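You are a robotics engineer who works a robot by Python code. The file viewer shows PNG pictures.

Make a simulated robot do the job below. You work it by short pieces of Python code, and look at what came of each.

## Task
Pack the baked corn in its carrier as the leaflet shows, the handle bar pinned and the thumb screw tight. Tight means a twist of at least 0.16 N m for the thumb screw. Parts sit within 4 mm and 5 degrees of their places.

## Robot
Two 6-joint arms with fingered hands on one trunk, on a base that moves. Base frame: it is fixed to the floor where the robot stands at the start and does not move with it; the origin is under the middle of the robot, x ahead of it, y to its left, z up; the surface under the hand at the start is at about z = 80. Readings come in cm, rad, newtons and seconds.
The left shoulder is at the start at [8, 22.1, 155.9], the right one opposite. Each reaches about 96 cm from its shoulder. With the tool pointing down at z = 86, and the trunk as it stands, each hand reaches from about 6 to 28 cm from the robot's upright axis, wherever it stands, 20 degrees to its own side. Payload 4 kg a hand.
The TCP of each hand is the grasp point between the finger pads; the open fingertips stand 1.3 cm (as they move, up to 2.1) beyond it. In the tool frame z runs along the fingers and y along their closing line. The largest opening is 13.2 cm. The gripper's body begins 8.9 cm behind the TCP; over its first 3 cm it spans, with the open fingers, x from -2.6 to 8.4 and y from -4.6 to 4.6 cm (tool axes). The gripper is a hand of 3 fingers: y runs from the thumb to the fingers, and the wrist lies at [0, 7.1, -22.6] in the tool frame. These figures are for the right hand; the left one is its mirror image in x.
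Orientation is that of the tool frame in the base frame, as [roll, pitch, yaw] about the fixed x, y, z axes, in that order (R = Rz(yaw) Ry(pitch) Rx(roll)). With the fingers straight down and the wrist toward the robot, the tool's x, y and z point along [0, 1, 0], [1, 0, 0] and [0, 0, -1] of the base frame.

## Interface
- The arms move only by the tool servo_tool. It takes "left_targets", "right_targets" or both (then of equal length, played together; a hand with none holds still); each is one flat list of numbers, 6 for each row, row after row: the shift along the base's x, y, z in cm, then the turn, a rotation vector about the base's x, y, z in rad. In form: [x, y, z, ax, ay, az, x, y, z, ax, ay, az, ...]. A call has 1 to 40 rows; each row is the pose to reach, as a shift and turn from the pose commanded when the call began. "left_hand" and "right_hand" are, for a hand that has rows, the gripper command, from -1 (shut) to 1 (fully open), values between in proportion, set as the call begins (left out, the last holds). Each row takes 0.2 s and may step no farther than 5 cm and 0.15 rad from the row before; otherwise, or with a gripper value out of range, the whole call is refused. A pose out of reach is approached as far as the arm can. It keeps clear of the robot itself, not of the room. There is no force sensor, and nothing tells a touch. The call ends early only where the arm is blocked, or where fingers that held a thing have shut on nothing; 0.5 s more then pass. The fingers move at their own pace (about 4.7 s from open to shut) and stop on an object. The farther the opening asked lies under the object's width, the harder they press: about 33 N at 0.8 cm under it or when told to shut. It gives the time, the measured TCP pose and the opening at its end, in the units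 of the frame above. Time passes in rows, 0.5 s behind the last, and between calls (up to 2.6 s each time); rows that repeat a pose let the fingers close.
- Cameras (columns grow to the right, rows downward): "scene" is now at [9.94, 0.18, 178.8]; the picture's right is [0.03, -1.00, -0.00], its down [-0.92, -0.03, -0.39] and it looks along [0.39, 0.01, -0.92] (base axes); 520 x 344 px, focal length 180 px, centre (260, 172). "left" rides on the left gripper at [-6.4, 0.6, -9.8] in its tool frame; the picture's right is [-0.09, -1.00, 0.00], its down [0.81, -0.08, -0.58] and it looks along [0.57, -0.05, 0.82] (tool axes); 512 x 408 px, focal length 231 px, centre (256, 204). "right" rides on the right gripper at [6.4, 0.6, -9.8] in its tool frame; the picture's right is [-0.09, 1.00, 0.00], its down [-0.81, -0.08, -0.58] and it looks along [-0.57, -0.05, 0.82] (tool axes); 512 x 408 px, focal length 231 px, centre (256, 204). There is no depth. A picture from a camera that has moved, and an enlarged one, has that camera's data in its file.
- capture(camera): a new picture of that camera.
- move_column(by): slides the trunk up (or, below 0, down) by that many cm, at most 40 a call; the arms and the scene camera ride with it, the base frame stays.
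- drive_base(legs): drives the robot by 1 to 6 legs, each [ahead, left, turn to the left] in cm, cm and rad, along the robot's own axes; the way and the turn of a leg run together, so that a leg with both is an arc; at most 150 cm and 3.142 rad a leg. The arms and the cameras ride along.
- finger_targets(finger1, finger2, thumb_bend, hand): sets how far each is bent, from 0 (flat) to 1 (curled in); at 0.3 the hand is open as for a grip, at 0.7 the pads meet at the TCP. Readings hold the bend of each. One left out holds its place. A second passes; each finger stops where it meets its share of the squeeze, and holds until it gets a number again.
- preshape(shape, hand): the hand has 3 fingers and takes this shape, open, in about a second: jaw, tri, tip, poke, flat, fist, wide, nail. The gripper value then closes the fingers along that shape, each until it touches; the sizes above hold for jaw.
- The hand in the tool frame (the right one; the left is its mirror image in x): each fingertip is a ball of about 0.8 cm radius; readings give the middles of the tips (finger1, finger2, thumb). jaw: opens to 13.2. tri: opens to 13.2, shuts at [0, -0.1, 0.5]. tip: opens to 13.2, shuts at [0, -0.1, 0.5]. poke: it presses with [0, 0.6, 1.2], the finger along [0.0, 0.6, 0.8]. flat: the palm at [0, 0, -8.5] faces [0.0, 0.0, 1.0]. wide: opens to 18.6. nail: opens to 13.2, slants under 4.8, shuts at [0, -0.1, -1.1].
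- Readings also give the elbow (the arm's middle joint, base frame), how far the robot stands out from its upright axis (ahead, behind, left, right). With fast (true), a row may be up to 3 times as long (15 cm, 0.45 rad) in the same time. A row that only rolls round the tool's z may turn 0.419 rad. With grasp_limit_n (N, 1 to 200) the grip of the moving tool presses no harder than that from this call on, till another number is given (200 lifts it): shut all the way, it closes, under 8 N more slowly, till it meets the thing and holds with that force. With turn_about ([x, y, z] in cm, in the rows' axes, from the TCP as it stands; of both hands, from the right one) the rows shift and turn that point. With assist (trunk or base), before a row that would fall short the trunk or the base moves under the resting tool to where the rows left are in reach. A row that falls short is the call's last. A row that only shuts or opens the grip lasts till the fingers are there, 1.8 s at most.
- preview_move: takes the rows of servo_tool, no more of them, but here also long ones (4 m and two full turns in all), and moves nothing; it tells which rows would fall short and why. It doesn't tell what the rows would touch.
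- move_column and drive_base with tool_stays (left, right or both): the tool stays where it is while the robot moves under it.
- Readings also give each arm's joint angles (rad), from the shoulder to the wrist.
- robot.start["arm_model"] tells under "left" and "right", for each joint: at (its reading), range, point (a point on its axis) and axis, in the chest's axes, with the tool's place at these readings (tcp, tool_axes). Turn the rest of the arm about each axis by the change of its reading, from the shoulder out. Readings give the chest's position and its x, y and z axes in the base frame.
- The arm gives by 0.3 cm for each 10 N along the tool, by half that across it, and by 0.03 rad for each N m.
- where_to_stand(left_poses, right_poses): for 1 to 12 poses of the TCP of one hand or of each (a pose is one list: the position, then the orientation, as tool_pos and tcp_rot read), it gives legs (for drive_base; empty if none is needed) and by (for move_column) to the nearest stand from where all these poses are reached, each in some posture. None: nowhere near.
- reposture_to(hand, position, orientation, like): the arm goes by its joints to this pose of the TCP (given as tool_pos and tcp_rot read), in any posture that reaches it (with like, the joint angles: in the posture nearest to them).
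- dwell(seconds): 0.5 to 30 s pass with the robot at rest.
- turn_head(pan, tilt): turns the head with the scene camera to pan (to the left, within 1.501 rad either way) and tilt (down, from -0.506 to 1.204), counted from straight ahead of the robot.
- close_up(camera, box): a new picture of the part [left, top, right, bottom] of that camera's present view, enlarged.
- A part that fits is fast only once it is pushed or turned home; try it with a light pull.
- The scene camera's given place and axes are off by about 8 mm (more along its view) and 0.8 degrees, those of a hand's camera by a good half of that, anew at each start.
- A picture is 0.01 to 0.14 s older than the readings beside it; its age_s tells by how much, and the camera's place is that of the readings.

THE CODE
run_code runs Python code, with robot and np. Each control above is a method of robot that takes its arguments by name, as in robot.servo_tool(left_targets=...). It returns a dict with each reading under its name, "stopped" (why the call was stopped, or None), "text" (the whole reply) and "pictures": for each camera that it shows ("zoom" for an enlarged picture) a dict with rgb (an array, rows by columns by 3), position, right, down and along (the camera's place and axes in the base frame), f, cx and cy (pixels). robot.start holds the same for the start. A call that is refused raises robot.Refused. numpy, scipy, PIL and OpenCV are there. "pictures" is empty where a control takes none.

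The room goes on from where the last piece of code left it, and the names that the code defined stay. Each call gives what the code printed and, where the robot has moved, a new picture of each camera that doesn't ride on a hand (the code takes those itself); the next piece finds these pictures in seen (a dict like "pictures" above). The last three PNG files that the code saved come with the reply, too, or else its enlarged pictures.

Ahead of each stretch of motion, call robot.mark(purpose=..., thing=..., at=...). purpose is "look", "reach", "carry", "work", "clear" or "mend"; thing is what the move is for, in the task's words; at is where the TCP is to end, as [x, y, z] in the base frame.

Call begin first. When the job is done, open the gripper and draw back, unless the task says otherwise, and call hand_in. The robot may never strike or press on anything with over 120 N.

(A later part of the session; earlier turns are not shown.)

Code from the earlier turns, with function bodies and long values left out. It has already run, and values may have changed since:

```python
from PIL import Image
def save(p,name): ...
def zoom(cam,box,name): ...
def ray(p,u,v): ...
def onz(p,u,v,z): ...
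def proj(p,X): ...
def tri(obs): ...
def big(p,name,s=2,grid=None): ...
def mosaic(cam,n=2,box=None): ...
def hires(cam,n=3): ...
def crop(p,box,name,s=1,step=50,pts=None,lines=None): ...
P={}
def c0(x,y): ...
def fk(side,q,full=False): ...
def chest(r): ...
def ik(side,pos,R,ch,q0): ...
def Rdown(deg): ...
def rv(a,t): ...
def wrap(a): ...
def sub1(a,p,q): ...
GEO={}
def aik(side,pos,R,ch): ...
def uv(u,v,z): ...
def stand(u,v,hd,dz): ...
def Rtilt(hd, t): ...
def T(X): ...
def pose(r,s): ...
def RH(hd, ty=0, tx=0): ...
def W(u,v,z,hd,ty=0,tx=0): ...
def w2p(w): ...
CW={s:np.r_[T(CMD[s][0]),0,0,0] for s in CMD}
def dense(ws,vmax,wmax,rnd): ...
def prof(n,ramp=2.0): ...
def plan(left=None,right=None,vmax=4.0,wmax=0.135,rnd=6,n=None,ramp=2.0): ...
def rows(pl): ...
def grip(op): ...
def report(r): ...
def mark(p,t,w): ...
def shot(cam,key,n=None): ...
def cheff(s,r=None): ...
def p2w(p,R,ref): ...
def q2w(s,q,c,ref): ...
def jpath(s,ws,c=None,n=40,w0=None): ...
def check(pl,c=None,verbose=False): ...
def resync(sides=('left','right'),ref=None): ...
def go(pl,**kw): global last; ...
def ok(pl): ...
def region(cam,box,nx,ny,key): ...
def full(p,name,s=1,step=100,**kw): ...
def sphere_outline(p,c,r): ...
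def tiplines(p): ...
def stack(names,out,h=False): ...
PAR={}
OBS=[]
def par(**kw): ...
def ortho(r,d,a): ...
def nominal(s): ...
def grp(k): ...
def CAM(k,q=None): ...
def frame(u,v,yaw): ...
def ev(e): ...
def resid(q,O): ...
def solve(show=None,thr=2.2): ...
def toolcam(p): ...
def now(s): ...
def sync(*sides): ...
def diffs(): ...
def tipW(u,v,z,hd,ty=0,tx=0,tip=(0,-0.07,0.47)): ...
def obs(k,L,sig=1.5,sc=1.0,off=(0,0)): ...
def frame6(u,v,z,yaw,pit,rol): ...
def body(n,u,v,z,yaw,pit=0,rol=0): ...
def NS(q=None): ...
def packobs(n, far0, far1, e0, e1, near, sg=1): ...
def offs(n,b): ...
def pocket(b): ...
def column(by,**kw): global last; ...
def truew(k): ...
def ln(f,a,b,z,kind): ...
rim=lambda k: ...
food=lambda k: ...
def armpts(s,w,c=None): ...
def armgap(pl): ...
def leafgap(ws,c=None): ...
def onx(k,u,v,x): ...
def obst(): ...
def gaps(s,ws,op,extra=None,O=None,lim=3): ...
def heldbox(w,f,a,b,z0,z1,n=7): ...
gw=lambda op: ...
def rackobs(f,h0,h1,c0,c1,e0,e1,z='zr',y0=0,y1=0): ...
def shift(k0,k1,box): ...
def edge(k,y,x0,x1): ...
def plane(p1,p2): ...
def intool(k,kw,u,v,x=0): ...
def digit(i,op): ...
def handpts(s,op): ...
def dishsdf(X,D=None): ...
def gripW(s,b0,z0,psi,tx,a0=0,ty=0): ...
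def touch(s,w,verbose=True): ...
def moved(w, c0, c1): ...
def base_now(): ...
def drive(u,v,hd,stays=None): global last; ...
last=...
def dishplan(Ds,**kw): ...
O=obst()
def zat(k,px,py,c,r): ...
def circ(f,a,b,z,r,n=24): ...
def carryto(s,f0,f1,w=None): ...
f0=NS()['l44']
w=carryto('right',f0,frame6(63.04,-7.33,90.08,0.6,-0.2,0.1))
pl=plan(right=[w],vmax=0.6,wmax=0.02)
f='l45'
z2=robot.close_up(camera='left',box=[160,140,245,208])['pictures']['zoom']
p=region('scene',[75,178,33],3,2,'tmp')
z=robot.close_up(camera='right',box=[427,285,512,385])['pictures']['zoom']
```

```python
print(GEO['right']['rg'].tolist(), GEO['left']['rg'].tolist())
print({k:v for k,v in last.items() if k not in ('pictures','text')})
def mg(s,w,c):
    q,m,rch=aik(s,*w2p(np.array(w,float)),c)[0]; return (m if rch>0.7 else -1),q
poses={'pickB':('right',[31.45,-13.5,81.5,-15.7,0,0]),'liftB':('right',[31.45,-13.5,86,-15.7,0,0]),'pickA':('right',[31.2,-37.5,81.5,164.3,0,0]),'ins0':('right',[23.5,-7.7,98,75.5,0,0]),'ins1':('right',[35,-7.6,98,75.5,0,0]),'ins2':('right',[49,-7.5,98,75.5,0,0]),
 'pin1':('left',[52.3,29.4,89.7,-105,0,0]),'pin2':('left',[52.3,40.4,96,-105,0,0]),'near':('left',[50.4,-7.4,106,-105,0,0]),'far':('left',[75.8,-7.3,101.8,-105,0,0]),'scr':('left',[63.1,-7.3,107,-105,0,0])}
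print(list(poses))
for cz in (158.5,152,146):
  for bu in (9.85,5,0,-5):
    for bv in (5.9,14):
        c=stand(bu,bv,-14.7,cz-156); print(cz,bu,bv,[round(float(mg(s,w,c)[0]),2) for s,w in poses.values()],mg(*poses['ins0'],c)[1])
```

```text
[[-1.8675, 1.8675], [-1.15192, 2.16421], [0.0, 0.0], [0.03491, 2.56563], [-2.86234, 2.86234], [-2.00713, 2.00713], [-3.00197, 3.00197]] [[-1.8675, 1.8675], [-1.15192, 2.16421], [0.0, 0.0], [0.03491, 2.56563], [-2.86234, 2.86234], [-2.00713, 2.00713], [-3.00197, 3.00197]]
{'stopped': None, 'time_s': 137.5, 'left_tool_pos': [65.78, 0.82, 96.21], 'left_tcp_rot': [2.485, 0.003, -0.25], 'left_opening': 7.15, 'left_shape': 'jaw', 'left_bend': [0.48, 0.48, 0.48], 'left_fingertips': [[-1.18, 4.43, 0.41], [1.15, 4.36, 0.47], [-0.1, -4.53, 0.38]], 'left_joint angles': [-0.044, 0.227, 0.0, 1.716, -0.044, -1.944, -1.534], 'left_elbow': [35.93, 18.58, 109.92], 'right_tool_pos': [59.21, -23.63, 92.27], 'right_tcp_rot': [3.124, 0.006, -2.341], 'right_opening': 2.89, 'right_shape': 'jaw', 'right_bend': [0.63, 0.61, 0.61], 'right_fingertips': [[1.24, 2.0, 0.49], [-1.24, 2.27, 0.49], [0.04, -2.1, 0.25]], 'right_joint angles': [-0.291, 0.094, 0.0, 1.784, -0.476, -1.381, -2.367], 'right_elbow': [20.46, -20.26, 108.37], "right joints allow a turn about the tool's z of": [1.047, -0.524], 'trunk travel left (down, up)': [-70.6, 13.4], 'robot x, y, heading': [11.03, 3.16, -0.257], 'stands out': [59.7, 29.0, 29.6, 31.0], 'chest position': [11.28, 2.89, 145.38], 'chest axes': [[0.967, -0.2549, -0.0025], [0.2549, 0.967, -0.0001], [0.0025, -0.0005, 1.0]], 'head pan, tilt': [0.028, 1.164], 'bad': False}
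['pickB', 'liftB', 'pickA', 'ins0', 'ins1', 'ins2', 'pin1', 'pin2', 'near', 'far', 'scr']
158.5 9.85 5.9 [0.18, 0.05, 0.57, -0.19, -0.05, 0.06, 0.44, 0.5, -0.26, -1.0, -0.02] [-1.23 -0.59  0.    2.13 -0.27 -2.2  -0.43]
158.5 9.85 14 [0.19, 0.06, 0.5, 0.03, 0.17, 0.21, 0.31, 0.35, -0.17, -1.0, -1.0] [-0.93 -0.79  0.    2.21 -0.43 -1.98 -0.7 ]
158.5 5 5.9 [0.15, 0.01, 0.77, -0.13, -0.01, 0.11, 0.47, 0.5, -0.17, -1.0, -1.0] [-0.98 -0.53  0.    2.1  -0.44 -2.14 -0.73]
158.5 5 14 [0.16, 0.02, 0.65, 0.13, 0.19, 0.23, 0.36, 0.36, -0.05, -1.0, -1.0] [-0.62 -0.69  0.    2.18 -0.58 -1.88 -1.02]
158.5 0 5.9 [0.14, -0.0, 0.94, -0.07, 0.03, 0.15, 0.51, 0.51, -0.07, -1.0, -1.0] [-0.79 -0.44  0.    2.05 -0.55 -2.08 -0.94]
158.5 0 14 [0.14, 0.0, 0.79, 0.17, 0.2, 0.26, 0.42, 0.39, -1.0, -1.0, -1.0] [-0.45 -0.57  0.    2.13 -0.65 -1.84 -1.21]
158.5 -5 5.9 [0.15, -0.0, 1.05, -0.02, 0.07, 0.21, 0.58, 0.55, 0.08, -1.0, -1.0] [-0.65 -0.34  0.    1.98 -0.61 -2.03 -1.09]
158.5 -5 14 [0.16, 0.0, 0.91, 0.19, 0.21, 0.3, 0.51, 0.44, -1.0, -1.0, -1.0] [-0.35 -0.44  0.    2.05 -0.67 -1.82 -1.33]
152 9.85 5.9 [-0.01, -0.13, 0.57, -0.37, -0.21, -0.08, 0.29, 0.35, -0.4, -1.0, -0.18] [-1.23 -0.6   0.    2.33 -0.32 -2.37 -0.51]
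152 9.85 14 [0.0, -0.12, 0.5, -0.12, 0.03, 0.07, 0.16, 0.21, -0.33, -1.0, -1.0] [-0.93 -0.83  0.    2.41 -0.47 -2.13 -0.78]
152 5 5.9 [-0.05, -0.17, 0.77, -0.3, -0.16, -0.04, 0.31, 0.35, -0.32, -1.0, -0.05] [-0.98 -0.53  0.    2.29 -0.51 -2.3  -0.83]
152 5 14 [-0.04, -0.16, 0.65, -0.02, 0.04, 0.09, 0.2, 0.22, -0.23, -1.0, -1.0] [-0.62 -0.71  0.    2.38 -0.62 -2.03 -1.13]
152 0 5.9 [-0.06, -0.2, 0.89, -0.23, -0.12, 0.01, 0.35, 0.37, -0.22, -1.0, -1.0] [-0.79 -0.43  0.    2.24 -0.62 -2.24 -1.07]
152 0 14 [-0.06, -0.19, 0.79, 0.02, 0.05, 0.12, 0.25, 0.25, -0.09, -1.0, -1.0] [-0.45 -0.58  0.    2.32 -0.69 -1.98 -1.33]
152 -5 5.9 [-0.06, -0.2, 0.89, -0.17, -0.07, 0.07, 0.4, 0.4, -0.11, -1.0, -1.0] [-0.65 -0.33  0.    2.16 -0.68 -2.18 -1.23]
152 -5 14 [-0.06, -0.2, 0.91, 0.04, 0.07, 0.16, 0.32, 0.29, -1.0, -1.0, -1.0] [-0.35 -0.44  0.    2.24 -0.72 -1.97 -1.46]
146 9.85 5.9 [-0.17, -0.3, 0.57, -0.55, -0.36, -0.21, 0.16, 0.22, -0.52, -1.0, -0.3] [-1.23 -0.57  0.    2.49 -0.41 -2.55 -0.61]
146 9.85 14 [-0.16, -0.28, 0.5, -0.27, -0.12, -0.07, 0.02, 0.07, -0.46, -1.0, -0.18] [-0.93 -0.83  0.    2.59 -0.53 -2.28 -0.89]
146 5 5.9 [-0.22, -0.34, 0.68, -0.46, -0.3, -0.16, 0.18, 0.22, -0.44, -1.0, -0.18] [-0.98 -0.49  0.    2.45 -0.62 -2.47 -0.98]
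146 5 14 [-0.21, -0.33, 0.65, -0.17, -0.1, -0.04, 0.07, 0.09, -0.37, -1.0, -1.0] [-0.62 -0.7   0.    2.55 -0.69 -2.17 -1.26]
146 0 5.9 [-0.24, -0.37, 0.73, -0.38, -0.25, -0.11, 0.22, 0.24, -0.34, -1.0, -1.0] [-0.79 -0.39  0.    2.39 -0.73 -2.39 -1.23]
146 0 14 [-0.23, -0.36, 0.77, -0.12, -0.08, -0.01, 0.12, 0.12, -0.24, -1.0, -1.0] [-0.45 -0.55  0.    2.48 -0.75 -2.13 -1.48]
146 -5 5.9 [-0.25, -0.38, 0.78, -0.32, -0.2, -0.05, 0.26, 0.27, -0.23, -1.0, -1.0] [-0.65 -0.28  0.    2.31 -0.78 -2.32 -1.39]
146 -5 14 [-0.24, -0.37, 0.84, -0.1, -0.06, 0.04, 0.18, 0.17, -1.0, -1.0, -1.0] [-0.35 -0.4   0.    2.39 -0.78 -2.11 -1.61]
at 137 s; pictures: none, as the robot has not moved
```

```python
def shoulder(s,c): return T(c[0]+c[1]@GEO[s]['pt'][1])
c=stand(10.9,15.5,-37,2.7); print(shoulder('left',c),shoulder('right',c))
sh=shoulder('left',c); d=np.array([63.1,-7.3])-sh[:2]; a0=np.degrees(np.arctan2(d[1],d[0])); print(np.linalg.norm(d),a0); d/=np.linalg.norm(d)
for z in (100,101.5):
  for D in (48,52,54,55,56,57,58,60,62):
    X=sh[:2]+d*D; res=[aik('left',*w2p(np.array([X[0],X[1],z,a0-15-rel,0,0.])),c)[0] for rel in range(0,180,15)]
    print(z,D,[round(float(r[1]),2) if r[2]>0 else -1 for r in res],'reach',round(res[0][2],1))
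```

```text
[ 26.59  32.97 158.68] [ 10.04  -7.99 158.68]
54.35707707768477 -47.797002653025864
100 48 [-0.23, -0.21, -0.17, -0.09, 0.02, 0.14, 0.28, 0.44, 0.59, 0.74, 0.53, 0.21] reach 6.2
100 52 [-0.12, -0.11, -0.07, -0.0, 0.09, 0.2, 0.33, 0.48, 0.63, 0.78, 0.54, 0.22] reach 2.9
100 54 [-0.02, -0.02, 0.0, 0.05, 0.13, 0.24, 0.37, 0.51, 0.66, 0.8, 0.55, 0.22] reach 1.1
100 55 [0.06, 0.06, 0.06, 0.09, 0.16, 0.26, 0.38, 0.52, 0.67, 0.81, 0.55, 0.22] reach 0.3
100 56 [-1, -1, 0.15, 0.14, 0.2, 0.29, 0.4, 0.54, 0.68, 0.82, 0.56, 0.22] reach -0.6
100 57 [-1, -1, -1, 0.23, 0.24, 0.31, 0.43, 0.56, 0.7, 0.84, 0.56, 0.23] reach -1.5
100 58 [-1, -1, -1, -1, 0.3, 0.35, 0.45, 0.58, 0.72, 0.85, 0.57, 0.23] reach -2.3
100 60 [-1, -1, -1, -1, -1, 0.31, 0.51, 0.62, 0.76, 0.88, 0.58, 0.24] reach -4.1
100 62 [-1, -1, -1, -1, -1, -1, 0.19, 0.6, 0.77, 0.88, 0.6, 0.25] reach -5.9
101.5 48 [-0.28, -0.26, -0.21, -0.13, -0.02, 0.11, 0.25, 0.4, 0.56, 0.7, 0.52, 0.2] reach 7.0
101.5 52 [-0.18, -0.16, -0.12, -0.05, 0.05, 0.16, 0.3, 0.45, 0.6, 0.74, 0.52, 0.2] reach 3.6
101.5 54 [-0.1, -0.09, -0.06, 0.0, 0.09, 0.2, 0.33, 0.47, 0.62, 0.76, 0.53, 0.21] reach 1.9
101.5 55 [-0.04, -0.03, -0.01, 0.04, 0.11, 0.22, 0.35, 0.49, 0.63, 0.77, 0.53, 0.21] reach 1.0
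101.5 56 [0.06, 0.05, 0.04, 0.08, 0.14, 0.24, 0.37, 0.5, 0.65, 0.79, 0.53, 0.21] reach 0.1
101.5 57 [-1, -1, 0.17, 0.13, 0.18, 0.27, 0.39, 0.52, 0.66, 0.8, 0.54, 0.21] reach -0.7
101.5 58 [-1, -1, -1, 0.24, 0.22, 0.3, 0.41, 0.54, 0.68, 0.81, 0.55, 0.22] reach -1.6
101.5 60 [-1, -1, -1, -1, -1, 0.38, 0.46, 0.58, 0.72, 0.85, 0.56, 0.22] reach -3.4
101.5 62 [-1, -1, -1, -1, -1, -1, 0.46, 0.64, 0.76, 0.88, 0.58, 0.23] reach -5.2
at 137 s; pictures: none, as the robot has not moved
```

```python
def emul(s,ws,S,cz):
    b=base_now(); here=np.r_[T(np.r_[b[:2],0]),np.degrees(b[2])]; dz=last['chest position'][2]-cz
    return [moved(np.array(w,float),np.array([S[0],S[1],0,S[2]]),here)+[0,0,dz,0,0,0] for w in ws]
barpath=[[31.45,-13.5,85,-15.7,0,0],[31.45,-13.5,81.5,-15.7,0,0],[31,-13.3,84,-12,0,0],[28,-12,87,10,0,0],[25,-10,91,35,0,0],[23.7,-8.7,95,58,0,0],[23.5,-7.7,98,75.5,0,0],[30,-7.7,98,75.5,0,0],[40,-7.6,98,75.5,0,0],[49,-7.5,98,75.5,0,0],[44,-10,102,75.5,0,0]]
for S in ((10.9,15.5,-37),(9,16,-39),(7,16,-43)):
    c=stand(*S,2.7); print(S,shoulder('right',c),np.linalg.norm(shoulder('left',c)[:2]-[63.1,-7.3]),[round(float(mg('right',w,c)[0]),2) for w in barpath])
    ws=emul('right',barpath,S,158.7)
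    pre=jpath('right',[ws[0]],n=10)
    pv=robot.preview_move(**rows({'right':pre+ws[1:]})); print(pv['text'][:700])
```

```text
(10.9, 15.5, -37) [ 10.04  -7.99 158.68] 54.35707707768477 [0.04, 0.15, 0.08, 0.07, 0.08, 0.12, 0.16, 0.19, 0.21, 0.25, 0.18]
every row is in reach
right fingertips at the last pose, as now bent (base frame): [[45.8, -16.2, 88.0], [48.1, -15.6, 88.0], [47.5, -20.1, 88.3]]
(9, 16, -39) [  7.32  -7.44 158.68] 55.196462012431454 [0.04, 0.15, 0.08, 0.06, 0.08, 0.13, 0.2, 0.21, 0.23, 0.28, 0.2]
every row is in reach
right fingertips at the last pose, as now bent (base frame): [[48.4, -15.2, 88.0], [50.7, -14.5, 88.0], [50.2, -19.0, 88.3]]
(7, 16, -43) [  3.69  -7.27 158.68] 54.94697137457395 [0.04, 0.17, 0.08, 0.05, 0.07, 0.14, 0.22, 0.22, 0.25, 0.31, 0.22]
every row is in reach
right fingertips at the last pose, as now bent (base frame): [[51.5, -12.1, 88.0], [53.7, -11.2, 88.0], [53.6, -15.8, 88.3]]
at 137 s; pictures: scene
```

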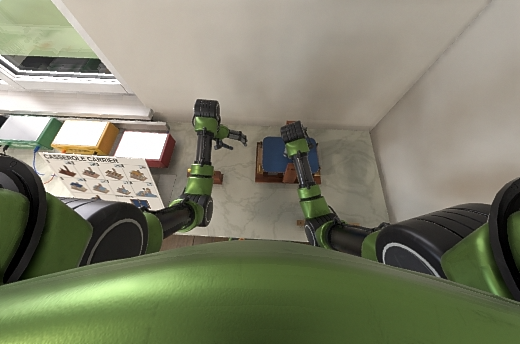

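```python
mark('clear','lid',CW['right']+[0,0,13.3,0,0,0])
r=go({'right':[CW['right']]},right_hand=grip(5.0))
if r['right_opening']>4.5:
    r=column(13.3)
    region('scene',[238,108,34],3,4,'S46car'); Image.fromarray(P['S46car']['rgb']).resize((780,688)).save('c.png')
    shot('right','R46'); Image.fromarray(P['R46']['rgb']).save('b.png')
    if not r['stopped']:
        mark('reach','handle bar',[31.45,-13.5,81.5])
        r=drive(9,16,-39)
```

```text
left uvz [63.31 17.82 96.21] err [-0.19 -0.18  0.21] rot err(mrad) [6.6 3.1 1.3] open 7.15 [0.48, 0.48, 0.48]
right uvz [63.25 -7.48 92.22] err [ 0.12 -0.02 -0.09] rot err(mrad) [-1.2 -3.9  5.3] open 4.95 [0.55, 0.55, 0.55]
t 138.6 stopped None chest [11.15, 2.9, 145.24]
   right joints allow a turn about the tool's z of : [1.047, -0.524]
left uvz [ 63.35  17.94 109.31] err [-0.15 -0.06  0.01] rot err(mrad) [6.6 3.1 1.3] open 7.15 [0.48, 0.48, 0.48]
right uvz [ 63.21  -7.44 105.33] err [ 0.07  0.02 -0.28] rot err(mrad) [-1.2 -3.9  5.3] open 4.92 [0.55, 0.55, 0.55]
t 140.8 stopped None chest [11.2, 2.89, 158.76]
leg [-2.91  9.78] -0.42367840827778847
base [ 9.23 15.59  0.  ] -39.36220052548756
left uvz [ 62.91   4.54 109.39] err [-0.14  0.33  0.09] rot err(mrad) [8.5 2.8 1.3] open 7.15 [0.48, 0.48, 0.48]
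right uvz [ 52.23 -18.47 105.35] err [ 0.13  0.31 -0.26] rot err(mrad) [-1.1 -1.9  9.3] open 4.92 [0.55, 0.55, 0.55]
t 142.7 stopped None chest [13.09, 12.46, 158.58]
at 143 s; pictures: scene, c.png, b.png
```

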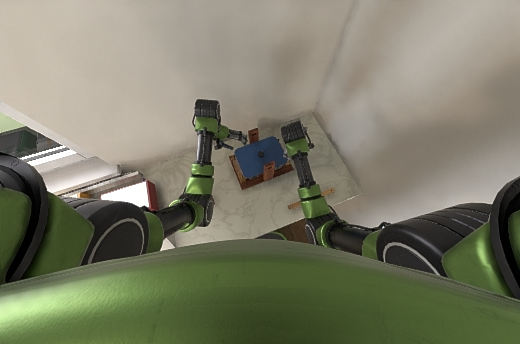

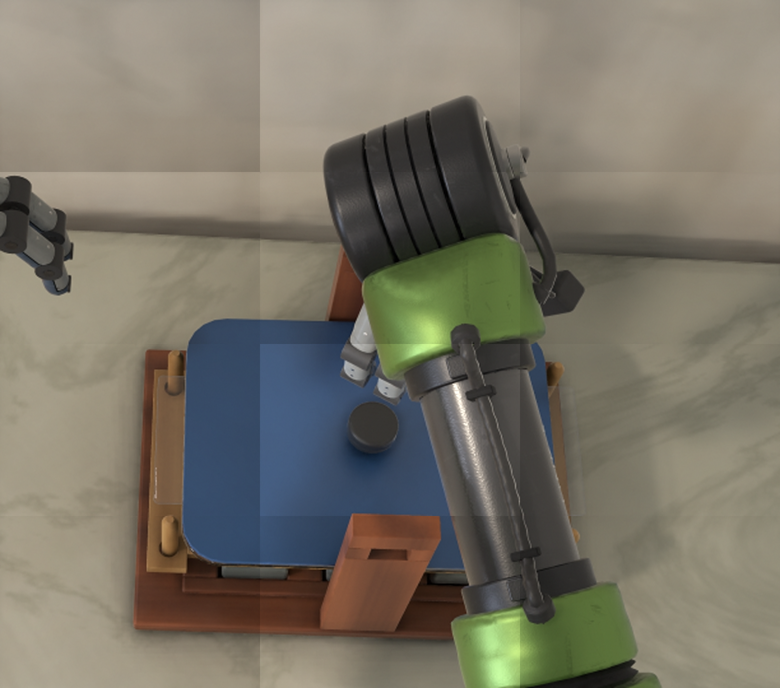

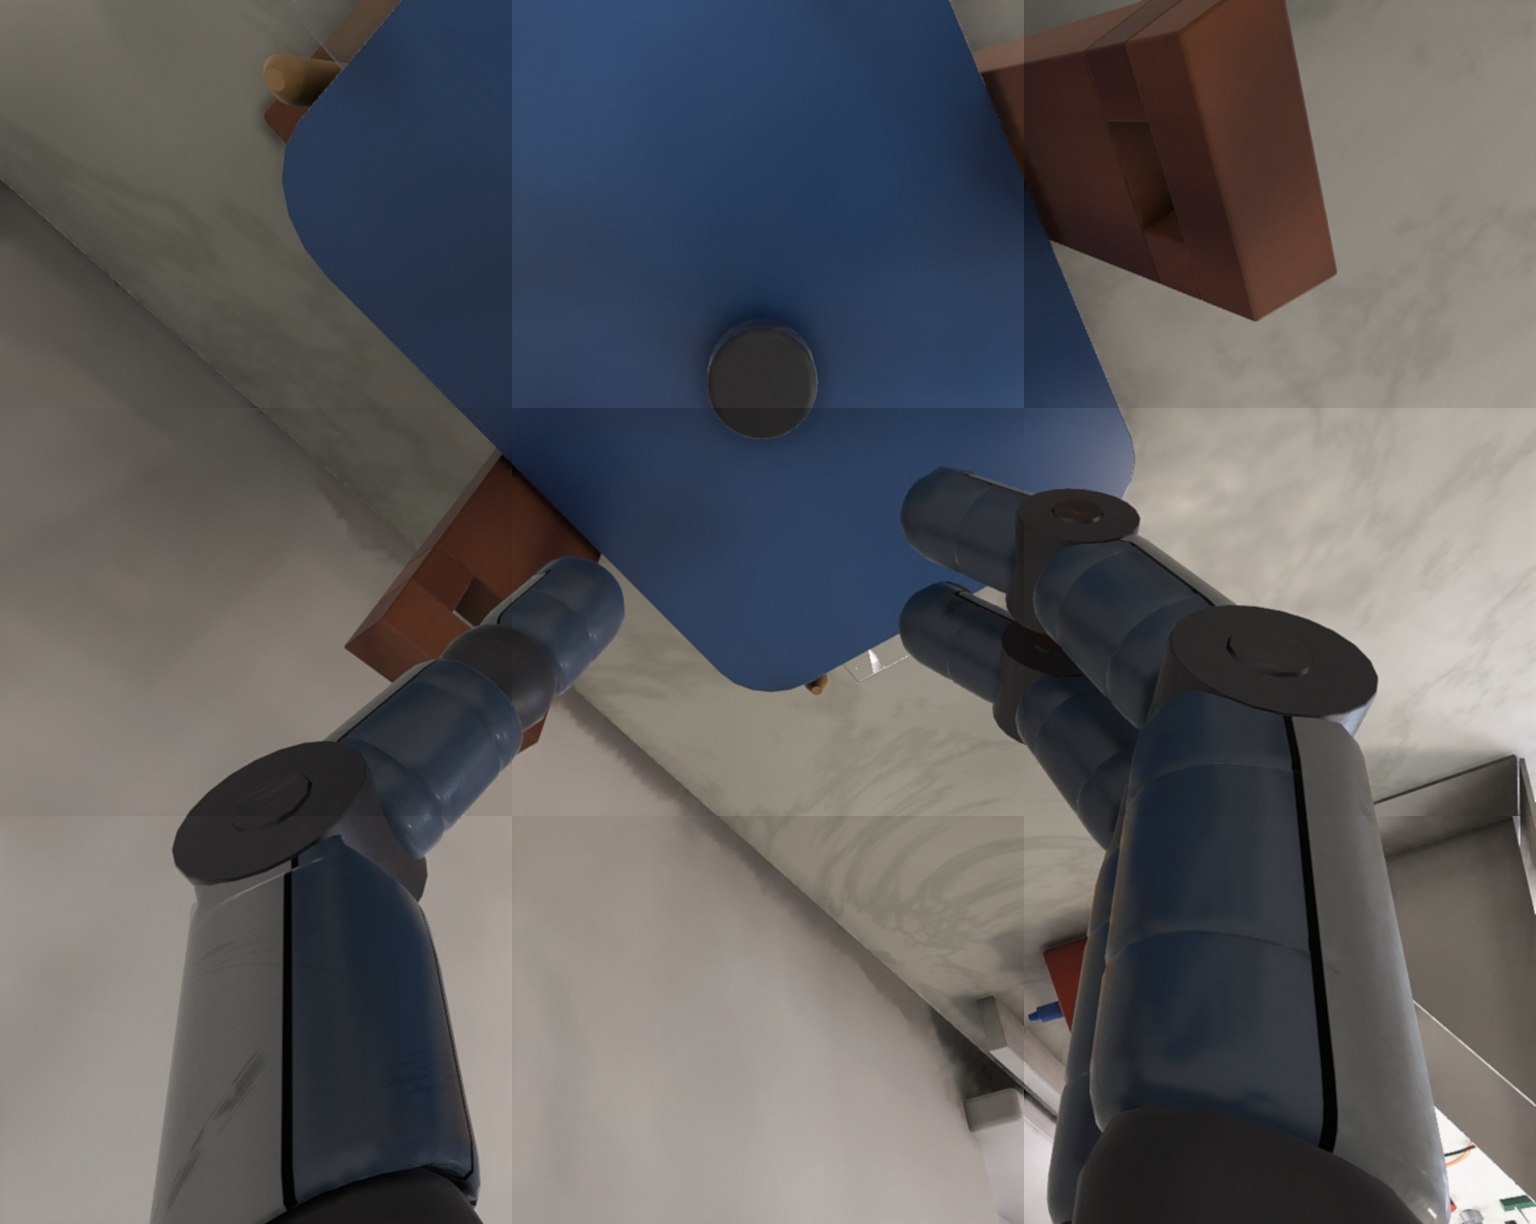

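```python
for s in CW: CW[s]=CW[s]+[0.03,0.34,0,0.1,0,0]
O['lid']=((63.1,-7.35,0.5),[-10,10],[-13.5,13.5],[89,90.2]); O['knob']=((63.1,-7.35,0.5),[-1.7,1.7],[-1.7,1.7],[90,92.7])
O['bar']=((PAR['bar_u'],PAR['bar_v'],PAR['bar_y']),[-1.2,1.2],[-14.55,14.55],[80,81.8])
g0=T(ev('bar(0,12.1,81)')); print(g0)
wpre=np.array([g0[0]+0.06,g0[1],84.2,-15.67,0,0])
jp=jpath('right',[np.array([38,-16,94,45,0,0.]),wpre],n=30)
pl=plan(right=jp,vmax=4,wmax=0.14,rnd=1)
gaps('right',pl['right'],5,O=O,lim=4); check(pl,verbose=True); print(ok(pl))
region('scene',[222,120,34],4,5,'S47car'); full(P['S47car'],'c.png',0.8); shot('left','L47'); Image.fromarray(P['L47']['rgb']).save('a.png')
```

```text
[ 31.47 -13.4   81.  ]
right gaps {'bar': (2.02, 18, [0.0, -3.4, 0.4]), 'table': (2.86, 19, [0.0, -3.4, 0.4])}
right 19 rows; min margin 0.06 min reach 11.4 max dq 0.14 end q [-0.24 -0.09  0.    1.35 -0.12 -1.95 -0.17]
    [ 51.56 -18.25 105.2  109.2    0.04   1.72] [-0.3   0.09  0.    1.78 -0.49 -1.41 -2.33] 21.1
    [ 49.87 -17.68 103.99 103.71  -0.74   3.03] [-0.31  0.06  0.    1.78 -0.52 -1.46 -2.23] 21.0
    [ 47.68 -16.99 102.42  96.31  -1.84   4.3 ] [-0.32  0.03  0.    1.77 -0.56 -1.52 -2.11] 20.8
    [ 45.58 -16.41 100.89  88.83  -2.91   5.  ] [-0.33  0.    0.    1.76 -0.59 -1.58 -1.98] 20.6
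    [ 43.62 -15.94  99.44  81.28  -3.83   5.1 ] [-0.34 -0.02  0.    1.75 -0.61 -1.64 -1.85] 20.3
    [ 41.82 -15.6   98.07  73.67  -4.43   4.65] [-0.35 -0.05  0.    1.74 -0.63 -1.7  -1.72] 19.9
    [ 40.27 -15.42  96.79  66.04  -4.5    3.71] [-0.36 -0.07  0.    1.72 -0.64 -1.75 -1.59] 19.5
    [ 39.03 -15.43  95.65  58.48  -3.84   2.43] [-0.36 -0.09  0.    1.7  -0.64 -1.79 -1.46] 19.0
    [ 38.24 -15.64  94.67  51.09  -2.23   1.05] [-0.36 -0.1   0.    1.68 -0.64 -1.83 -1.32] 18.5
    [ 38.   -16.07  93.9   44.03   0.42  -0.1 ] [-0.36 -0.1   0.    1.65 -0.64 -1.85 -1.18] 17.9
    [ 37.85 -16.43  93.04  36.91   3.05  -0.44] [-0.36 -0.1   0.    1.63 -0.63 -1.87 -1.04] 17.3
    [ 37.42 -16.54  91.92  29.47   4.72  -0.01] [-0.35 -0.1   0.    1.59 -0.59 -1.89 -0.89] 16.5
    [ 36.75 -16.41  90.62  21.85   5.36   0.75] [-0.34 -0.1   0.    1.56 -0.53 -1.91 -0.76] 15.7
    [ 35.87 -16.08  89.24  14.21   5.11   1.45] [-0.32 -0.1   0.    1.52 -0.46 -1.92 -0.63] 14.8
    [ 34.86 -15.58  87.86   6.63   4.2    1.82] [-0.3  -0.1   0.    1.48 -0.38 -1.93 -0.51] 13.9
    [ 33.77 -14.96  86.54  -0.86   2.91   1.72] [-0.28 -0.1   0.    1.44 -0.3  -1.94 -0.39] 13.1
    [ 32.65 -14.22  85.32  -8.29   1.45   1.1 ] [-0.26 -0.1   0.    1.39 -0.21 -1.95 -0.28] 12.2
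    [ 31.81 -13.61  84.47 -13.83   0.36   0.3 ] [-0.25 -0.09  0.    1.36 -0.14 -1.95 -0.2 ] 11.6
    [ 31.53 -13.4   84.2  -15.67   0.     0.  ] [-0.24 -0.09  0.    1.35 -0.12 -1.95 -0.17] 11.4
right 19 rows; min margin 0.06 min reach 11.4 max dq 0.14 end q [-0.24 -0.09  0.    1.35 -0.12 -1.95 -0.17]
True
at 143 s; pictures: scene, c.png, a.png
```

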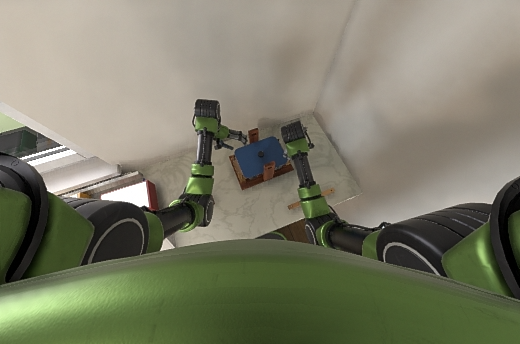

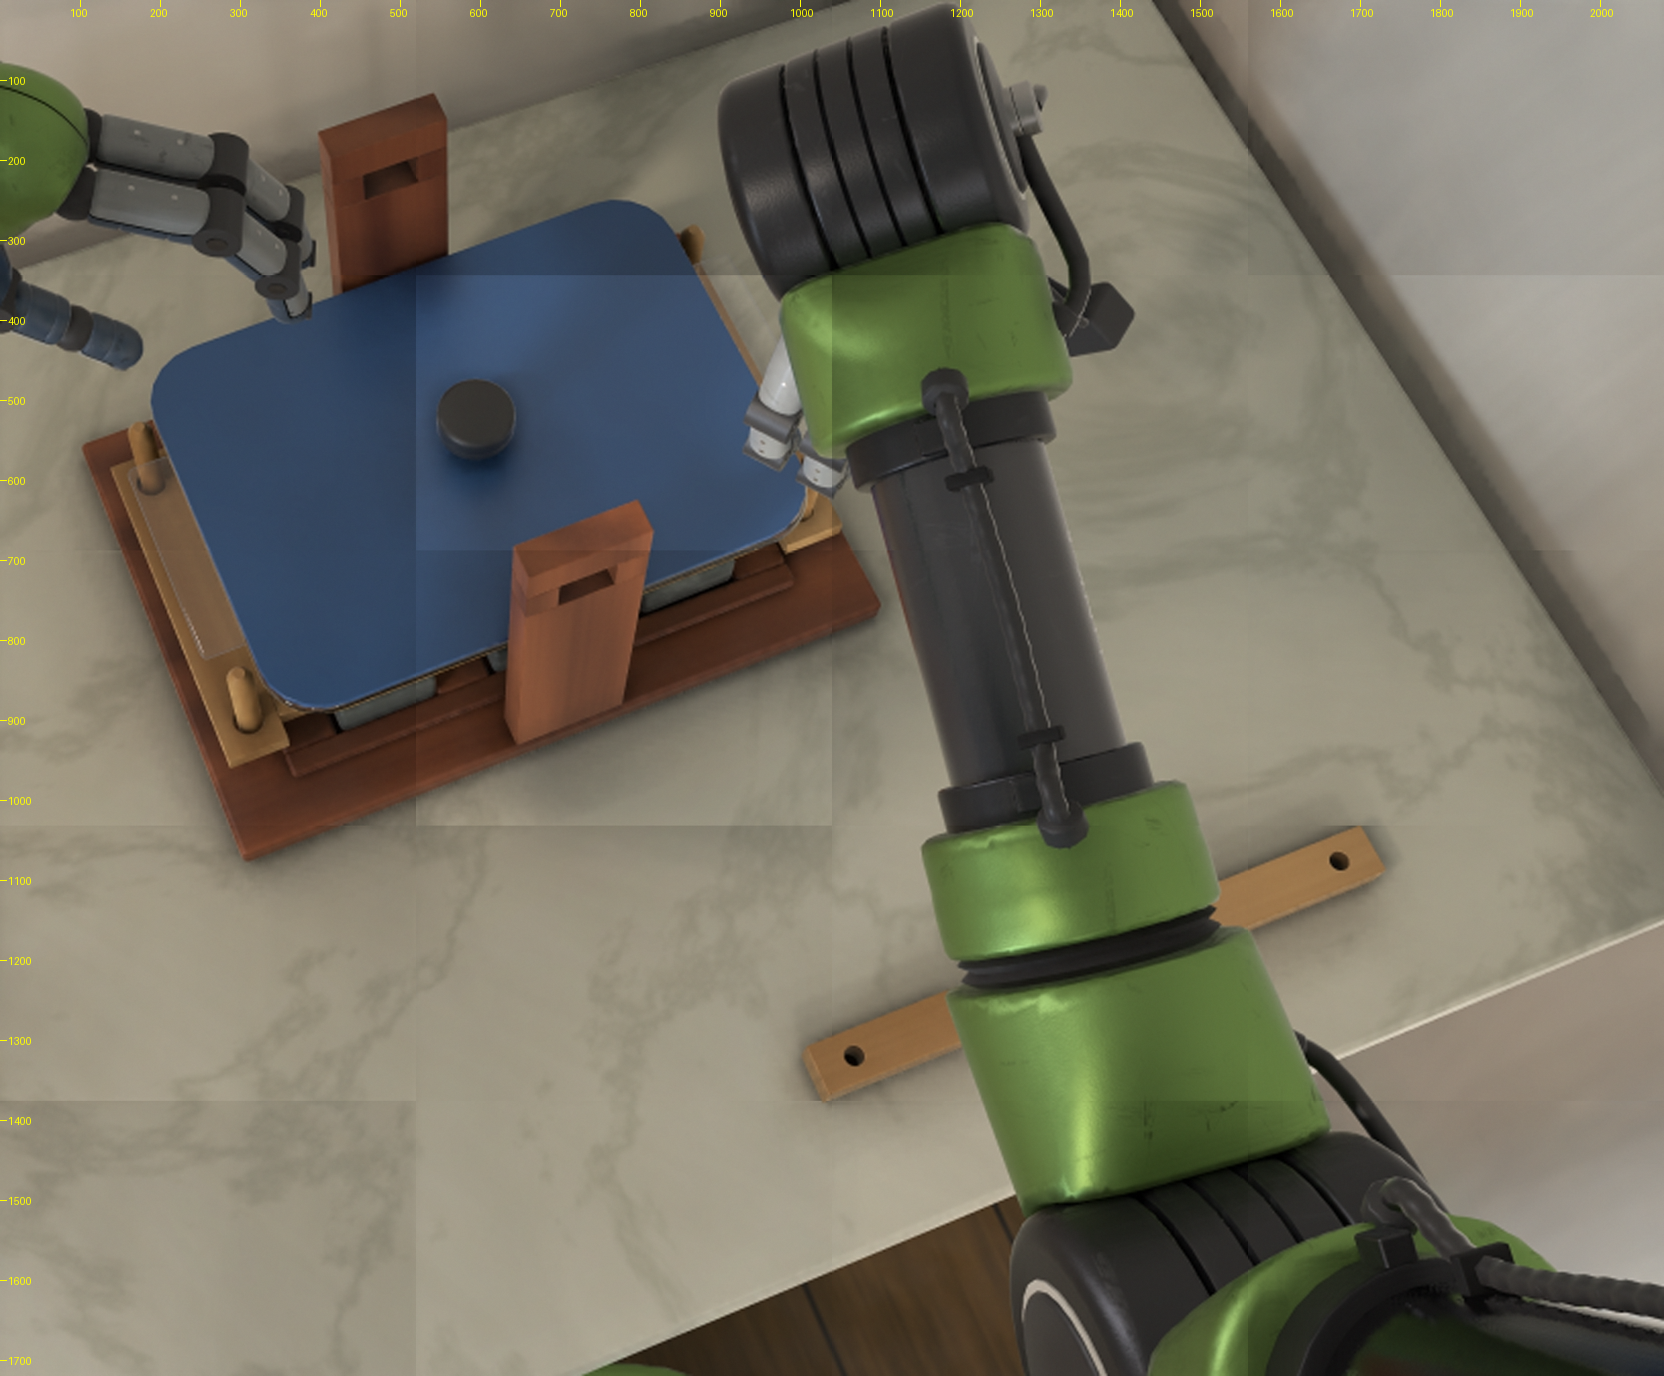

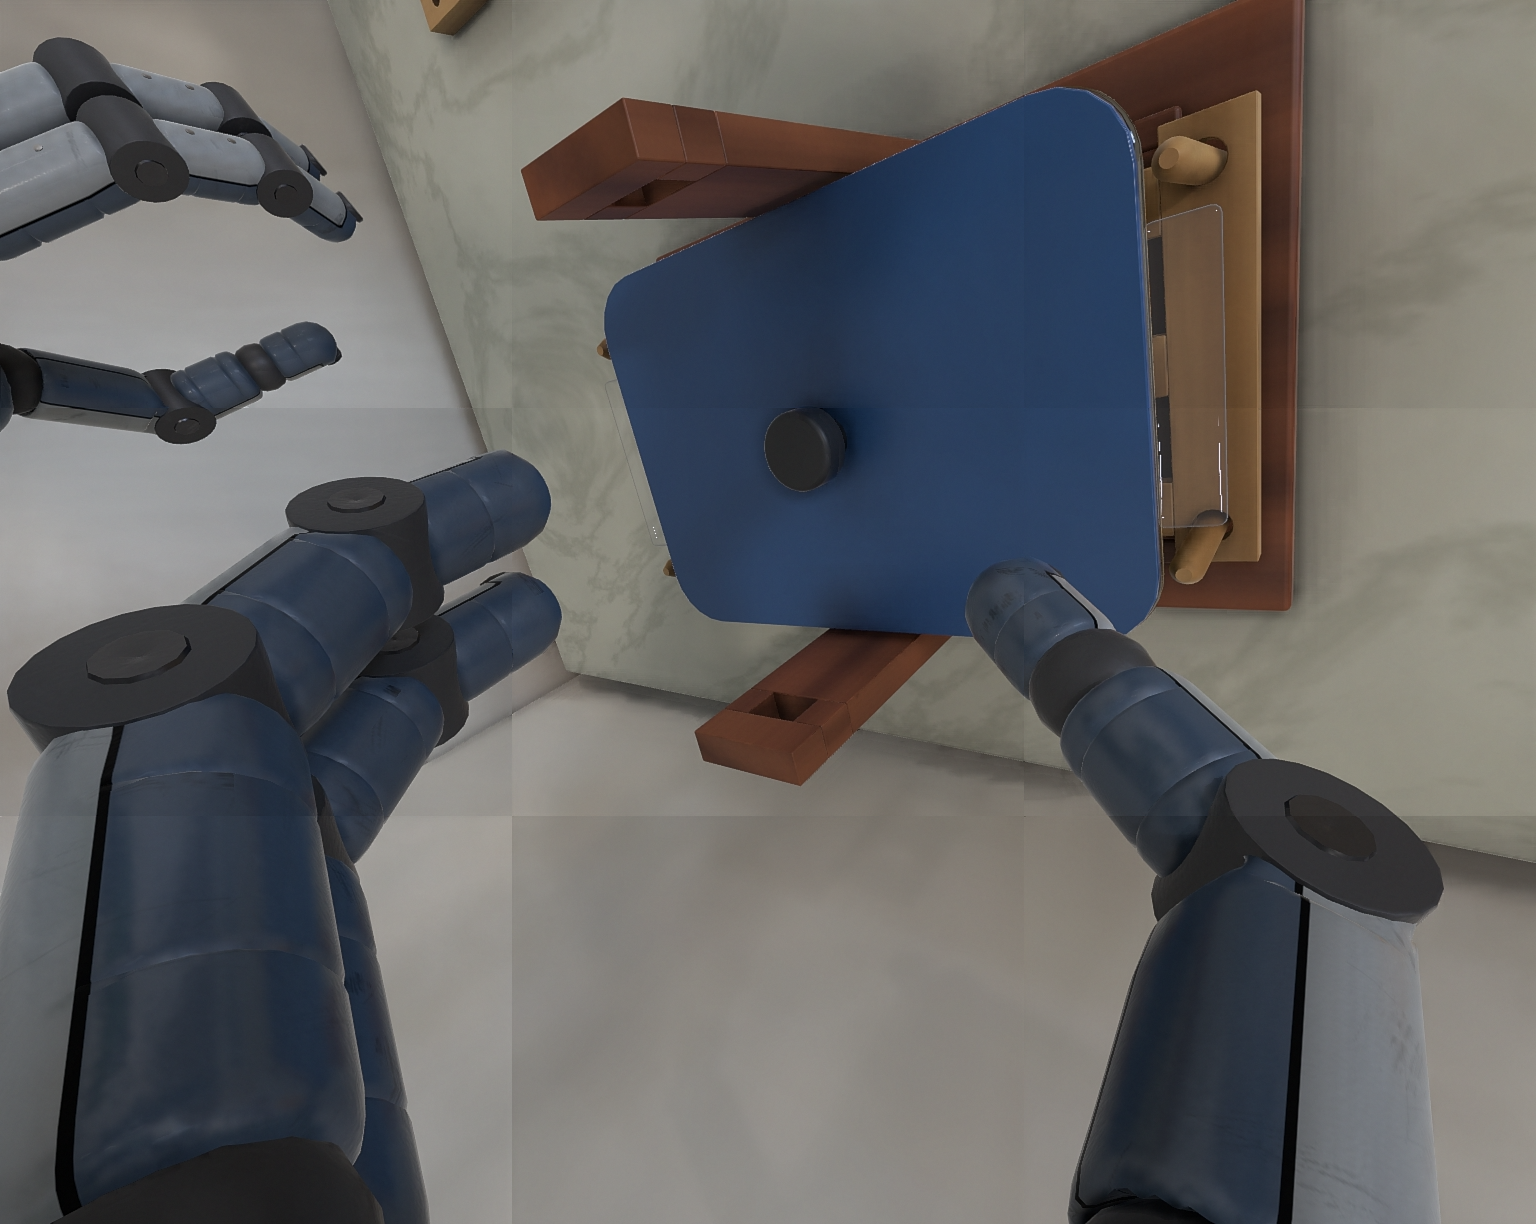

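```python
pl=plan(right=[np.array([38.5,-15.5,93.5,45,0,0.]),wpre],vmax=4,wmax=0.14)
gaps('right',pl['right'],5,O=O,lim=4)
if ok(pl) and min(aik('right',*w2p(w),cheff('right'))[0][1] for w in pl['right'])>0.04:
    mark('reach','handle bar',[31.5,-13.4,81.5]); r=go(pl)
    shot('right','R48'); Image.fromarray(P['R48']['rgb']).save('b.png')
```

```text
right gaps {'bar': (2.04, 18, [0.0, -3.4, 0.4]), 'table': (2.86, 18, [0.0, -3.4, 0.4])}
right 18 rows; min margin 0.03 min reach 11.4 max dq 0.15 end q [-0.24 -0.09  0.    1.35 -0.12 -1.95 -0.17]
at 143 s; pictures: scene
```

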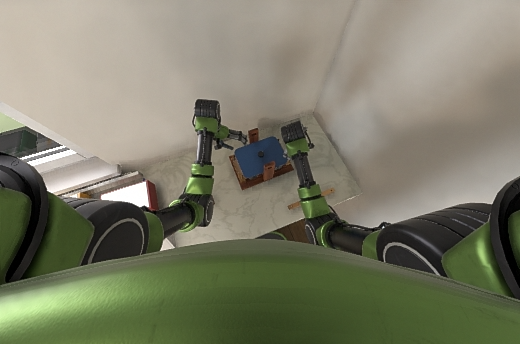

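```python
pl=plan(right=[np.array([38.5,-15.5,91.5,45,0,2.]),wpre],vmax=4,wmax=0.14)
gaps('right',pl['right'],5,O=O,lim=4)
if ok(pl) and min(aik('right',*w2p(w),cheff('right'))[0][1] for w in pl['right'])>0.04:
    mark('reach','handle bar',[31.5,-13.4,81.5]); r=go(pl)
    shot('right','R48'); Image.fromarray(P['R48']['rgb']).save('b.png')
```

```text
right gaps {'up_near': (3.96, 4, [-1.2, 4.2, -1.0]), 'bar': (2.03, 18, [0.0, -3.4, 0.4]), 'table': (2.86, 18, [0.0, -3.4, 0.4])}
right 18 rows; min margin 0.05 min reach 11.4 max dq 0.15 end q [-0.24 -0.09  0.    1.35 -0.12 -1.95 -0.17]
left uvz [ 62.9    4.68 109.43] err [-0.18  0.13  0.13] rot err(mrad) [7.7 1.  1.6] open 7.15 [0.48, 0.48, 0.48]
right uvz [ 31.63 -13.3   84.05] err [ 0.09  0.1  -0.15] rot err(mrad) [2.1 8.6 7.7] open 4.92 [0.55, 0.55, 0.55]
t 146.9 stopped None chest [12.99, 12.81, 158.7]
   right joints allow a turn about the tool's z of : [3.142, -2.793]
at 147 s; pictures: scene, b.png
```

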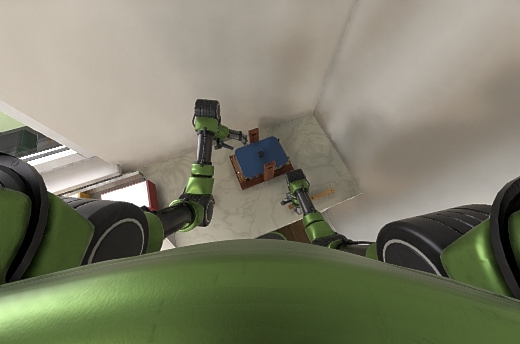

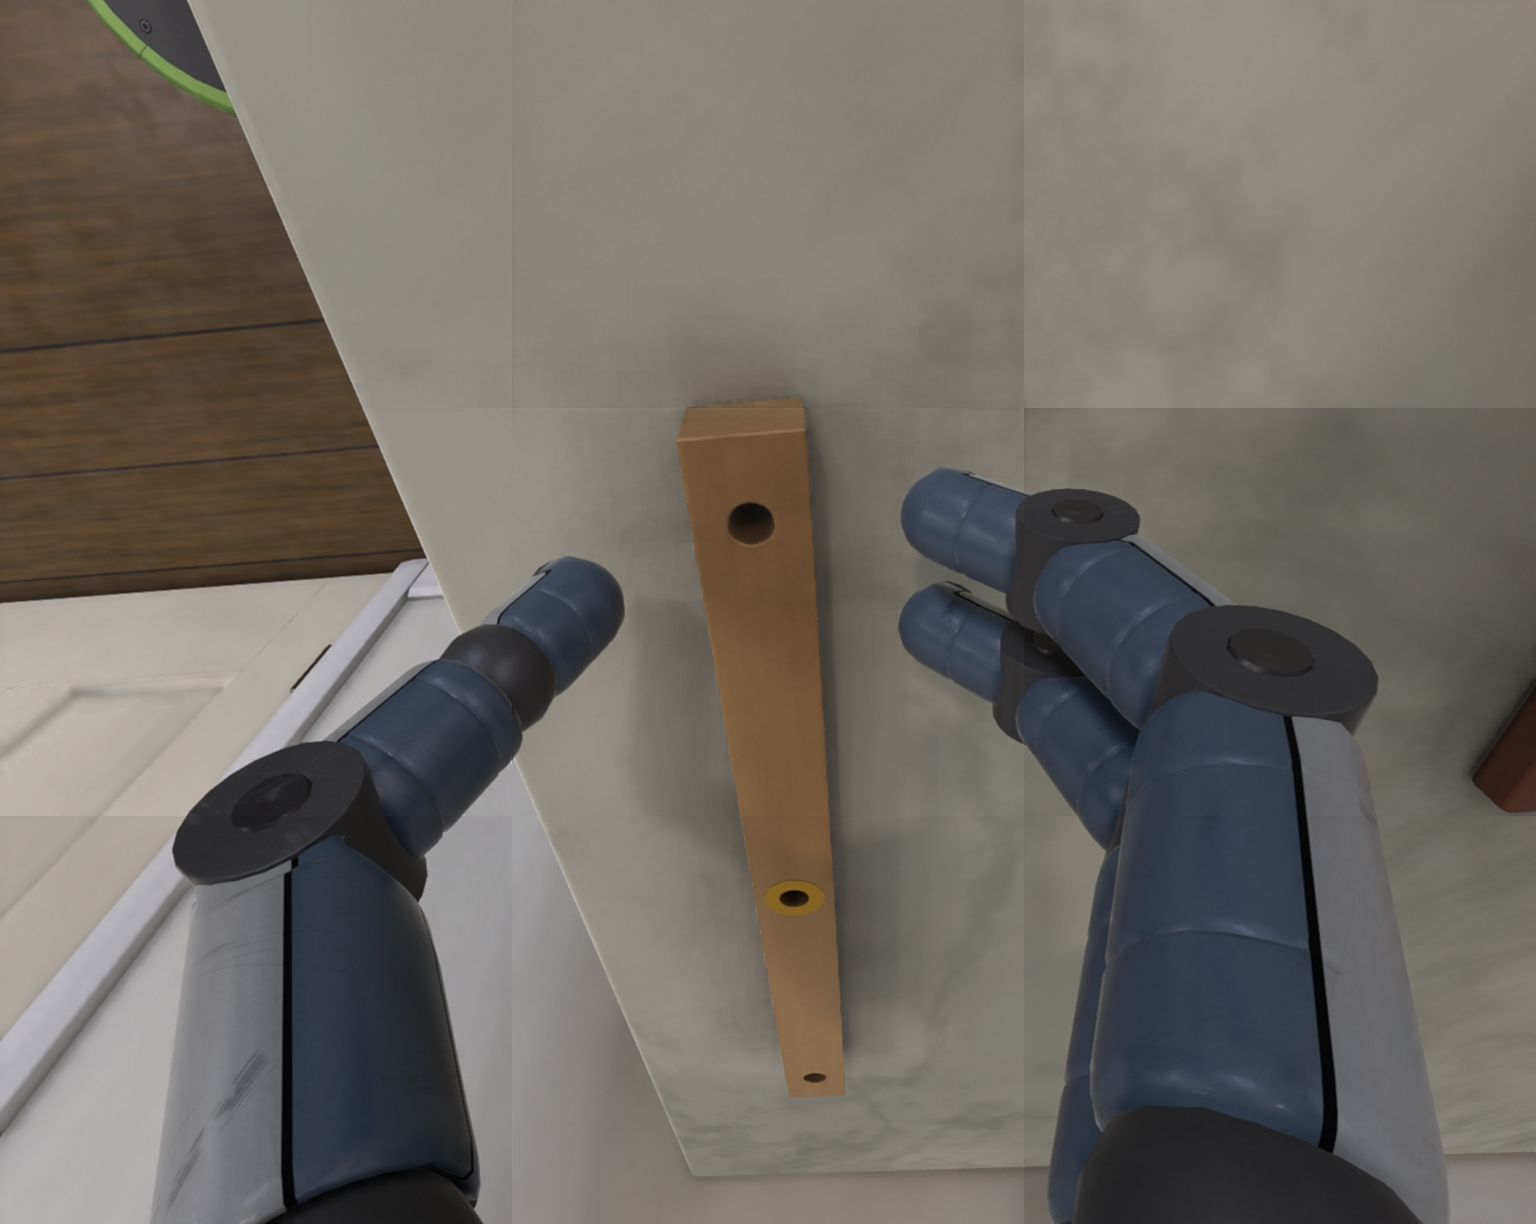

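```python
def multi(L,out,h=True):
    ns=[]
    for i,(p,box,s,kw) in enumerate([(tuple(x)+({},))[:4] for x in L]):
        n='/tmp/m%d.bmp'%i; crop(p,box,n,s,**({'step':20,**kw})); ns.append(n)
    stack(ns,out,h)
multi([(P['R48'],[660,380,830,560],4),(P['R48'],[740,860,850,940],4),(P['R48'],[770,1040,870,1110],4)],'a.png')
print([(o[0],o[1],o[3]) for o in OBS if 'bar(' in o[1]])
```

```text
[('S2', 'bar(0,bh,zbar)', array([1198.46,  860.38])), ('S2', 'bar(0,0,zbar)', array([1293.85,  890.38])), ('S1', 'bar(0,bh,zbar)', array([1198.85,  861.15])), ('S1', 'bar(0,0,zbar)', array([1294.23,  891.15])), ('S1', 'bar(0,-bh,zbar)', array([1391.54,  922.31])), ('S1', 'bar(bw,-bl,zbar)', array([1407.69,  917.69])), ('R0', 'bar(bw,-bl,zbar)', array([108., 901.])), ('R0', 'bar(bw,-bl,zt)', array([130., 873.])), ('R1', 'bar(bw,-bl,zbar)', array([ 53., 933.])), ('R1', 'bar(bw,-bl,zt)', array([ 78., 901.])), ('R2', 'bar(bw,-bl,zbar)', array([ 98., 456.])), ('R2', 'bar(bw,-bl,zt)', array([143., 416.]))]
at 147 s; pictures: a.png
```

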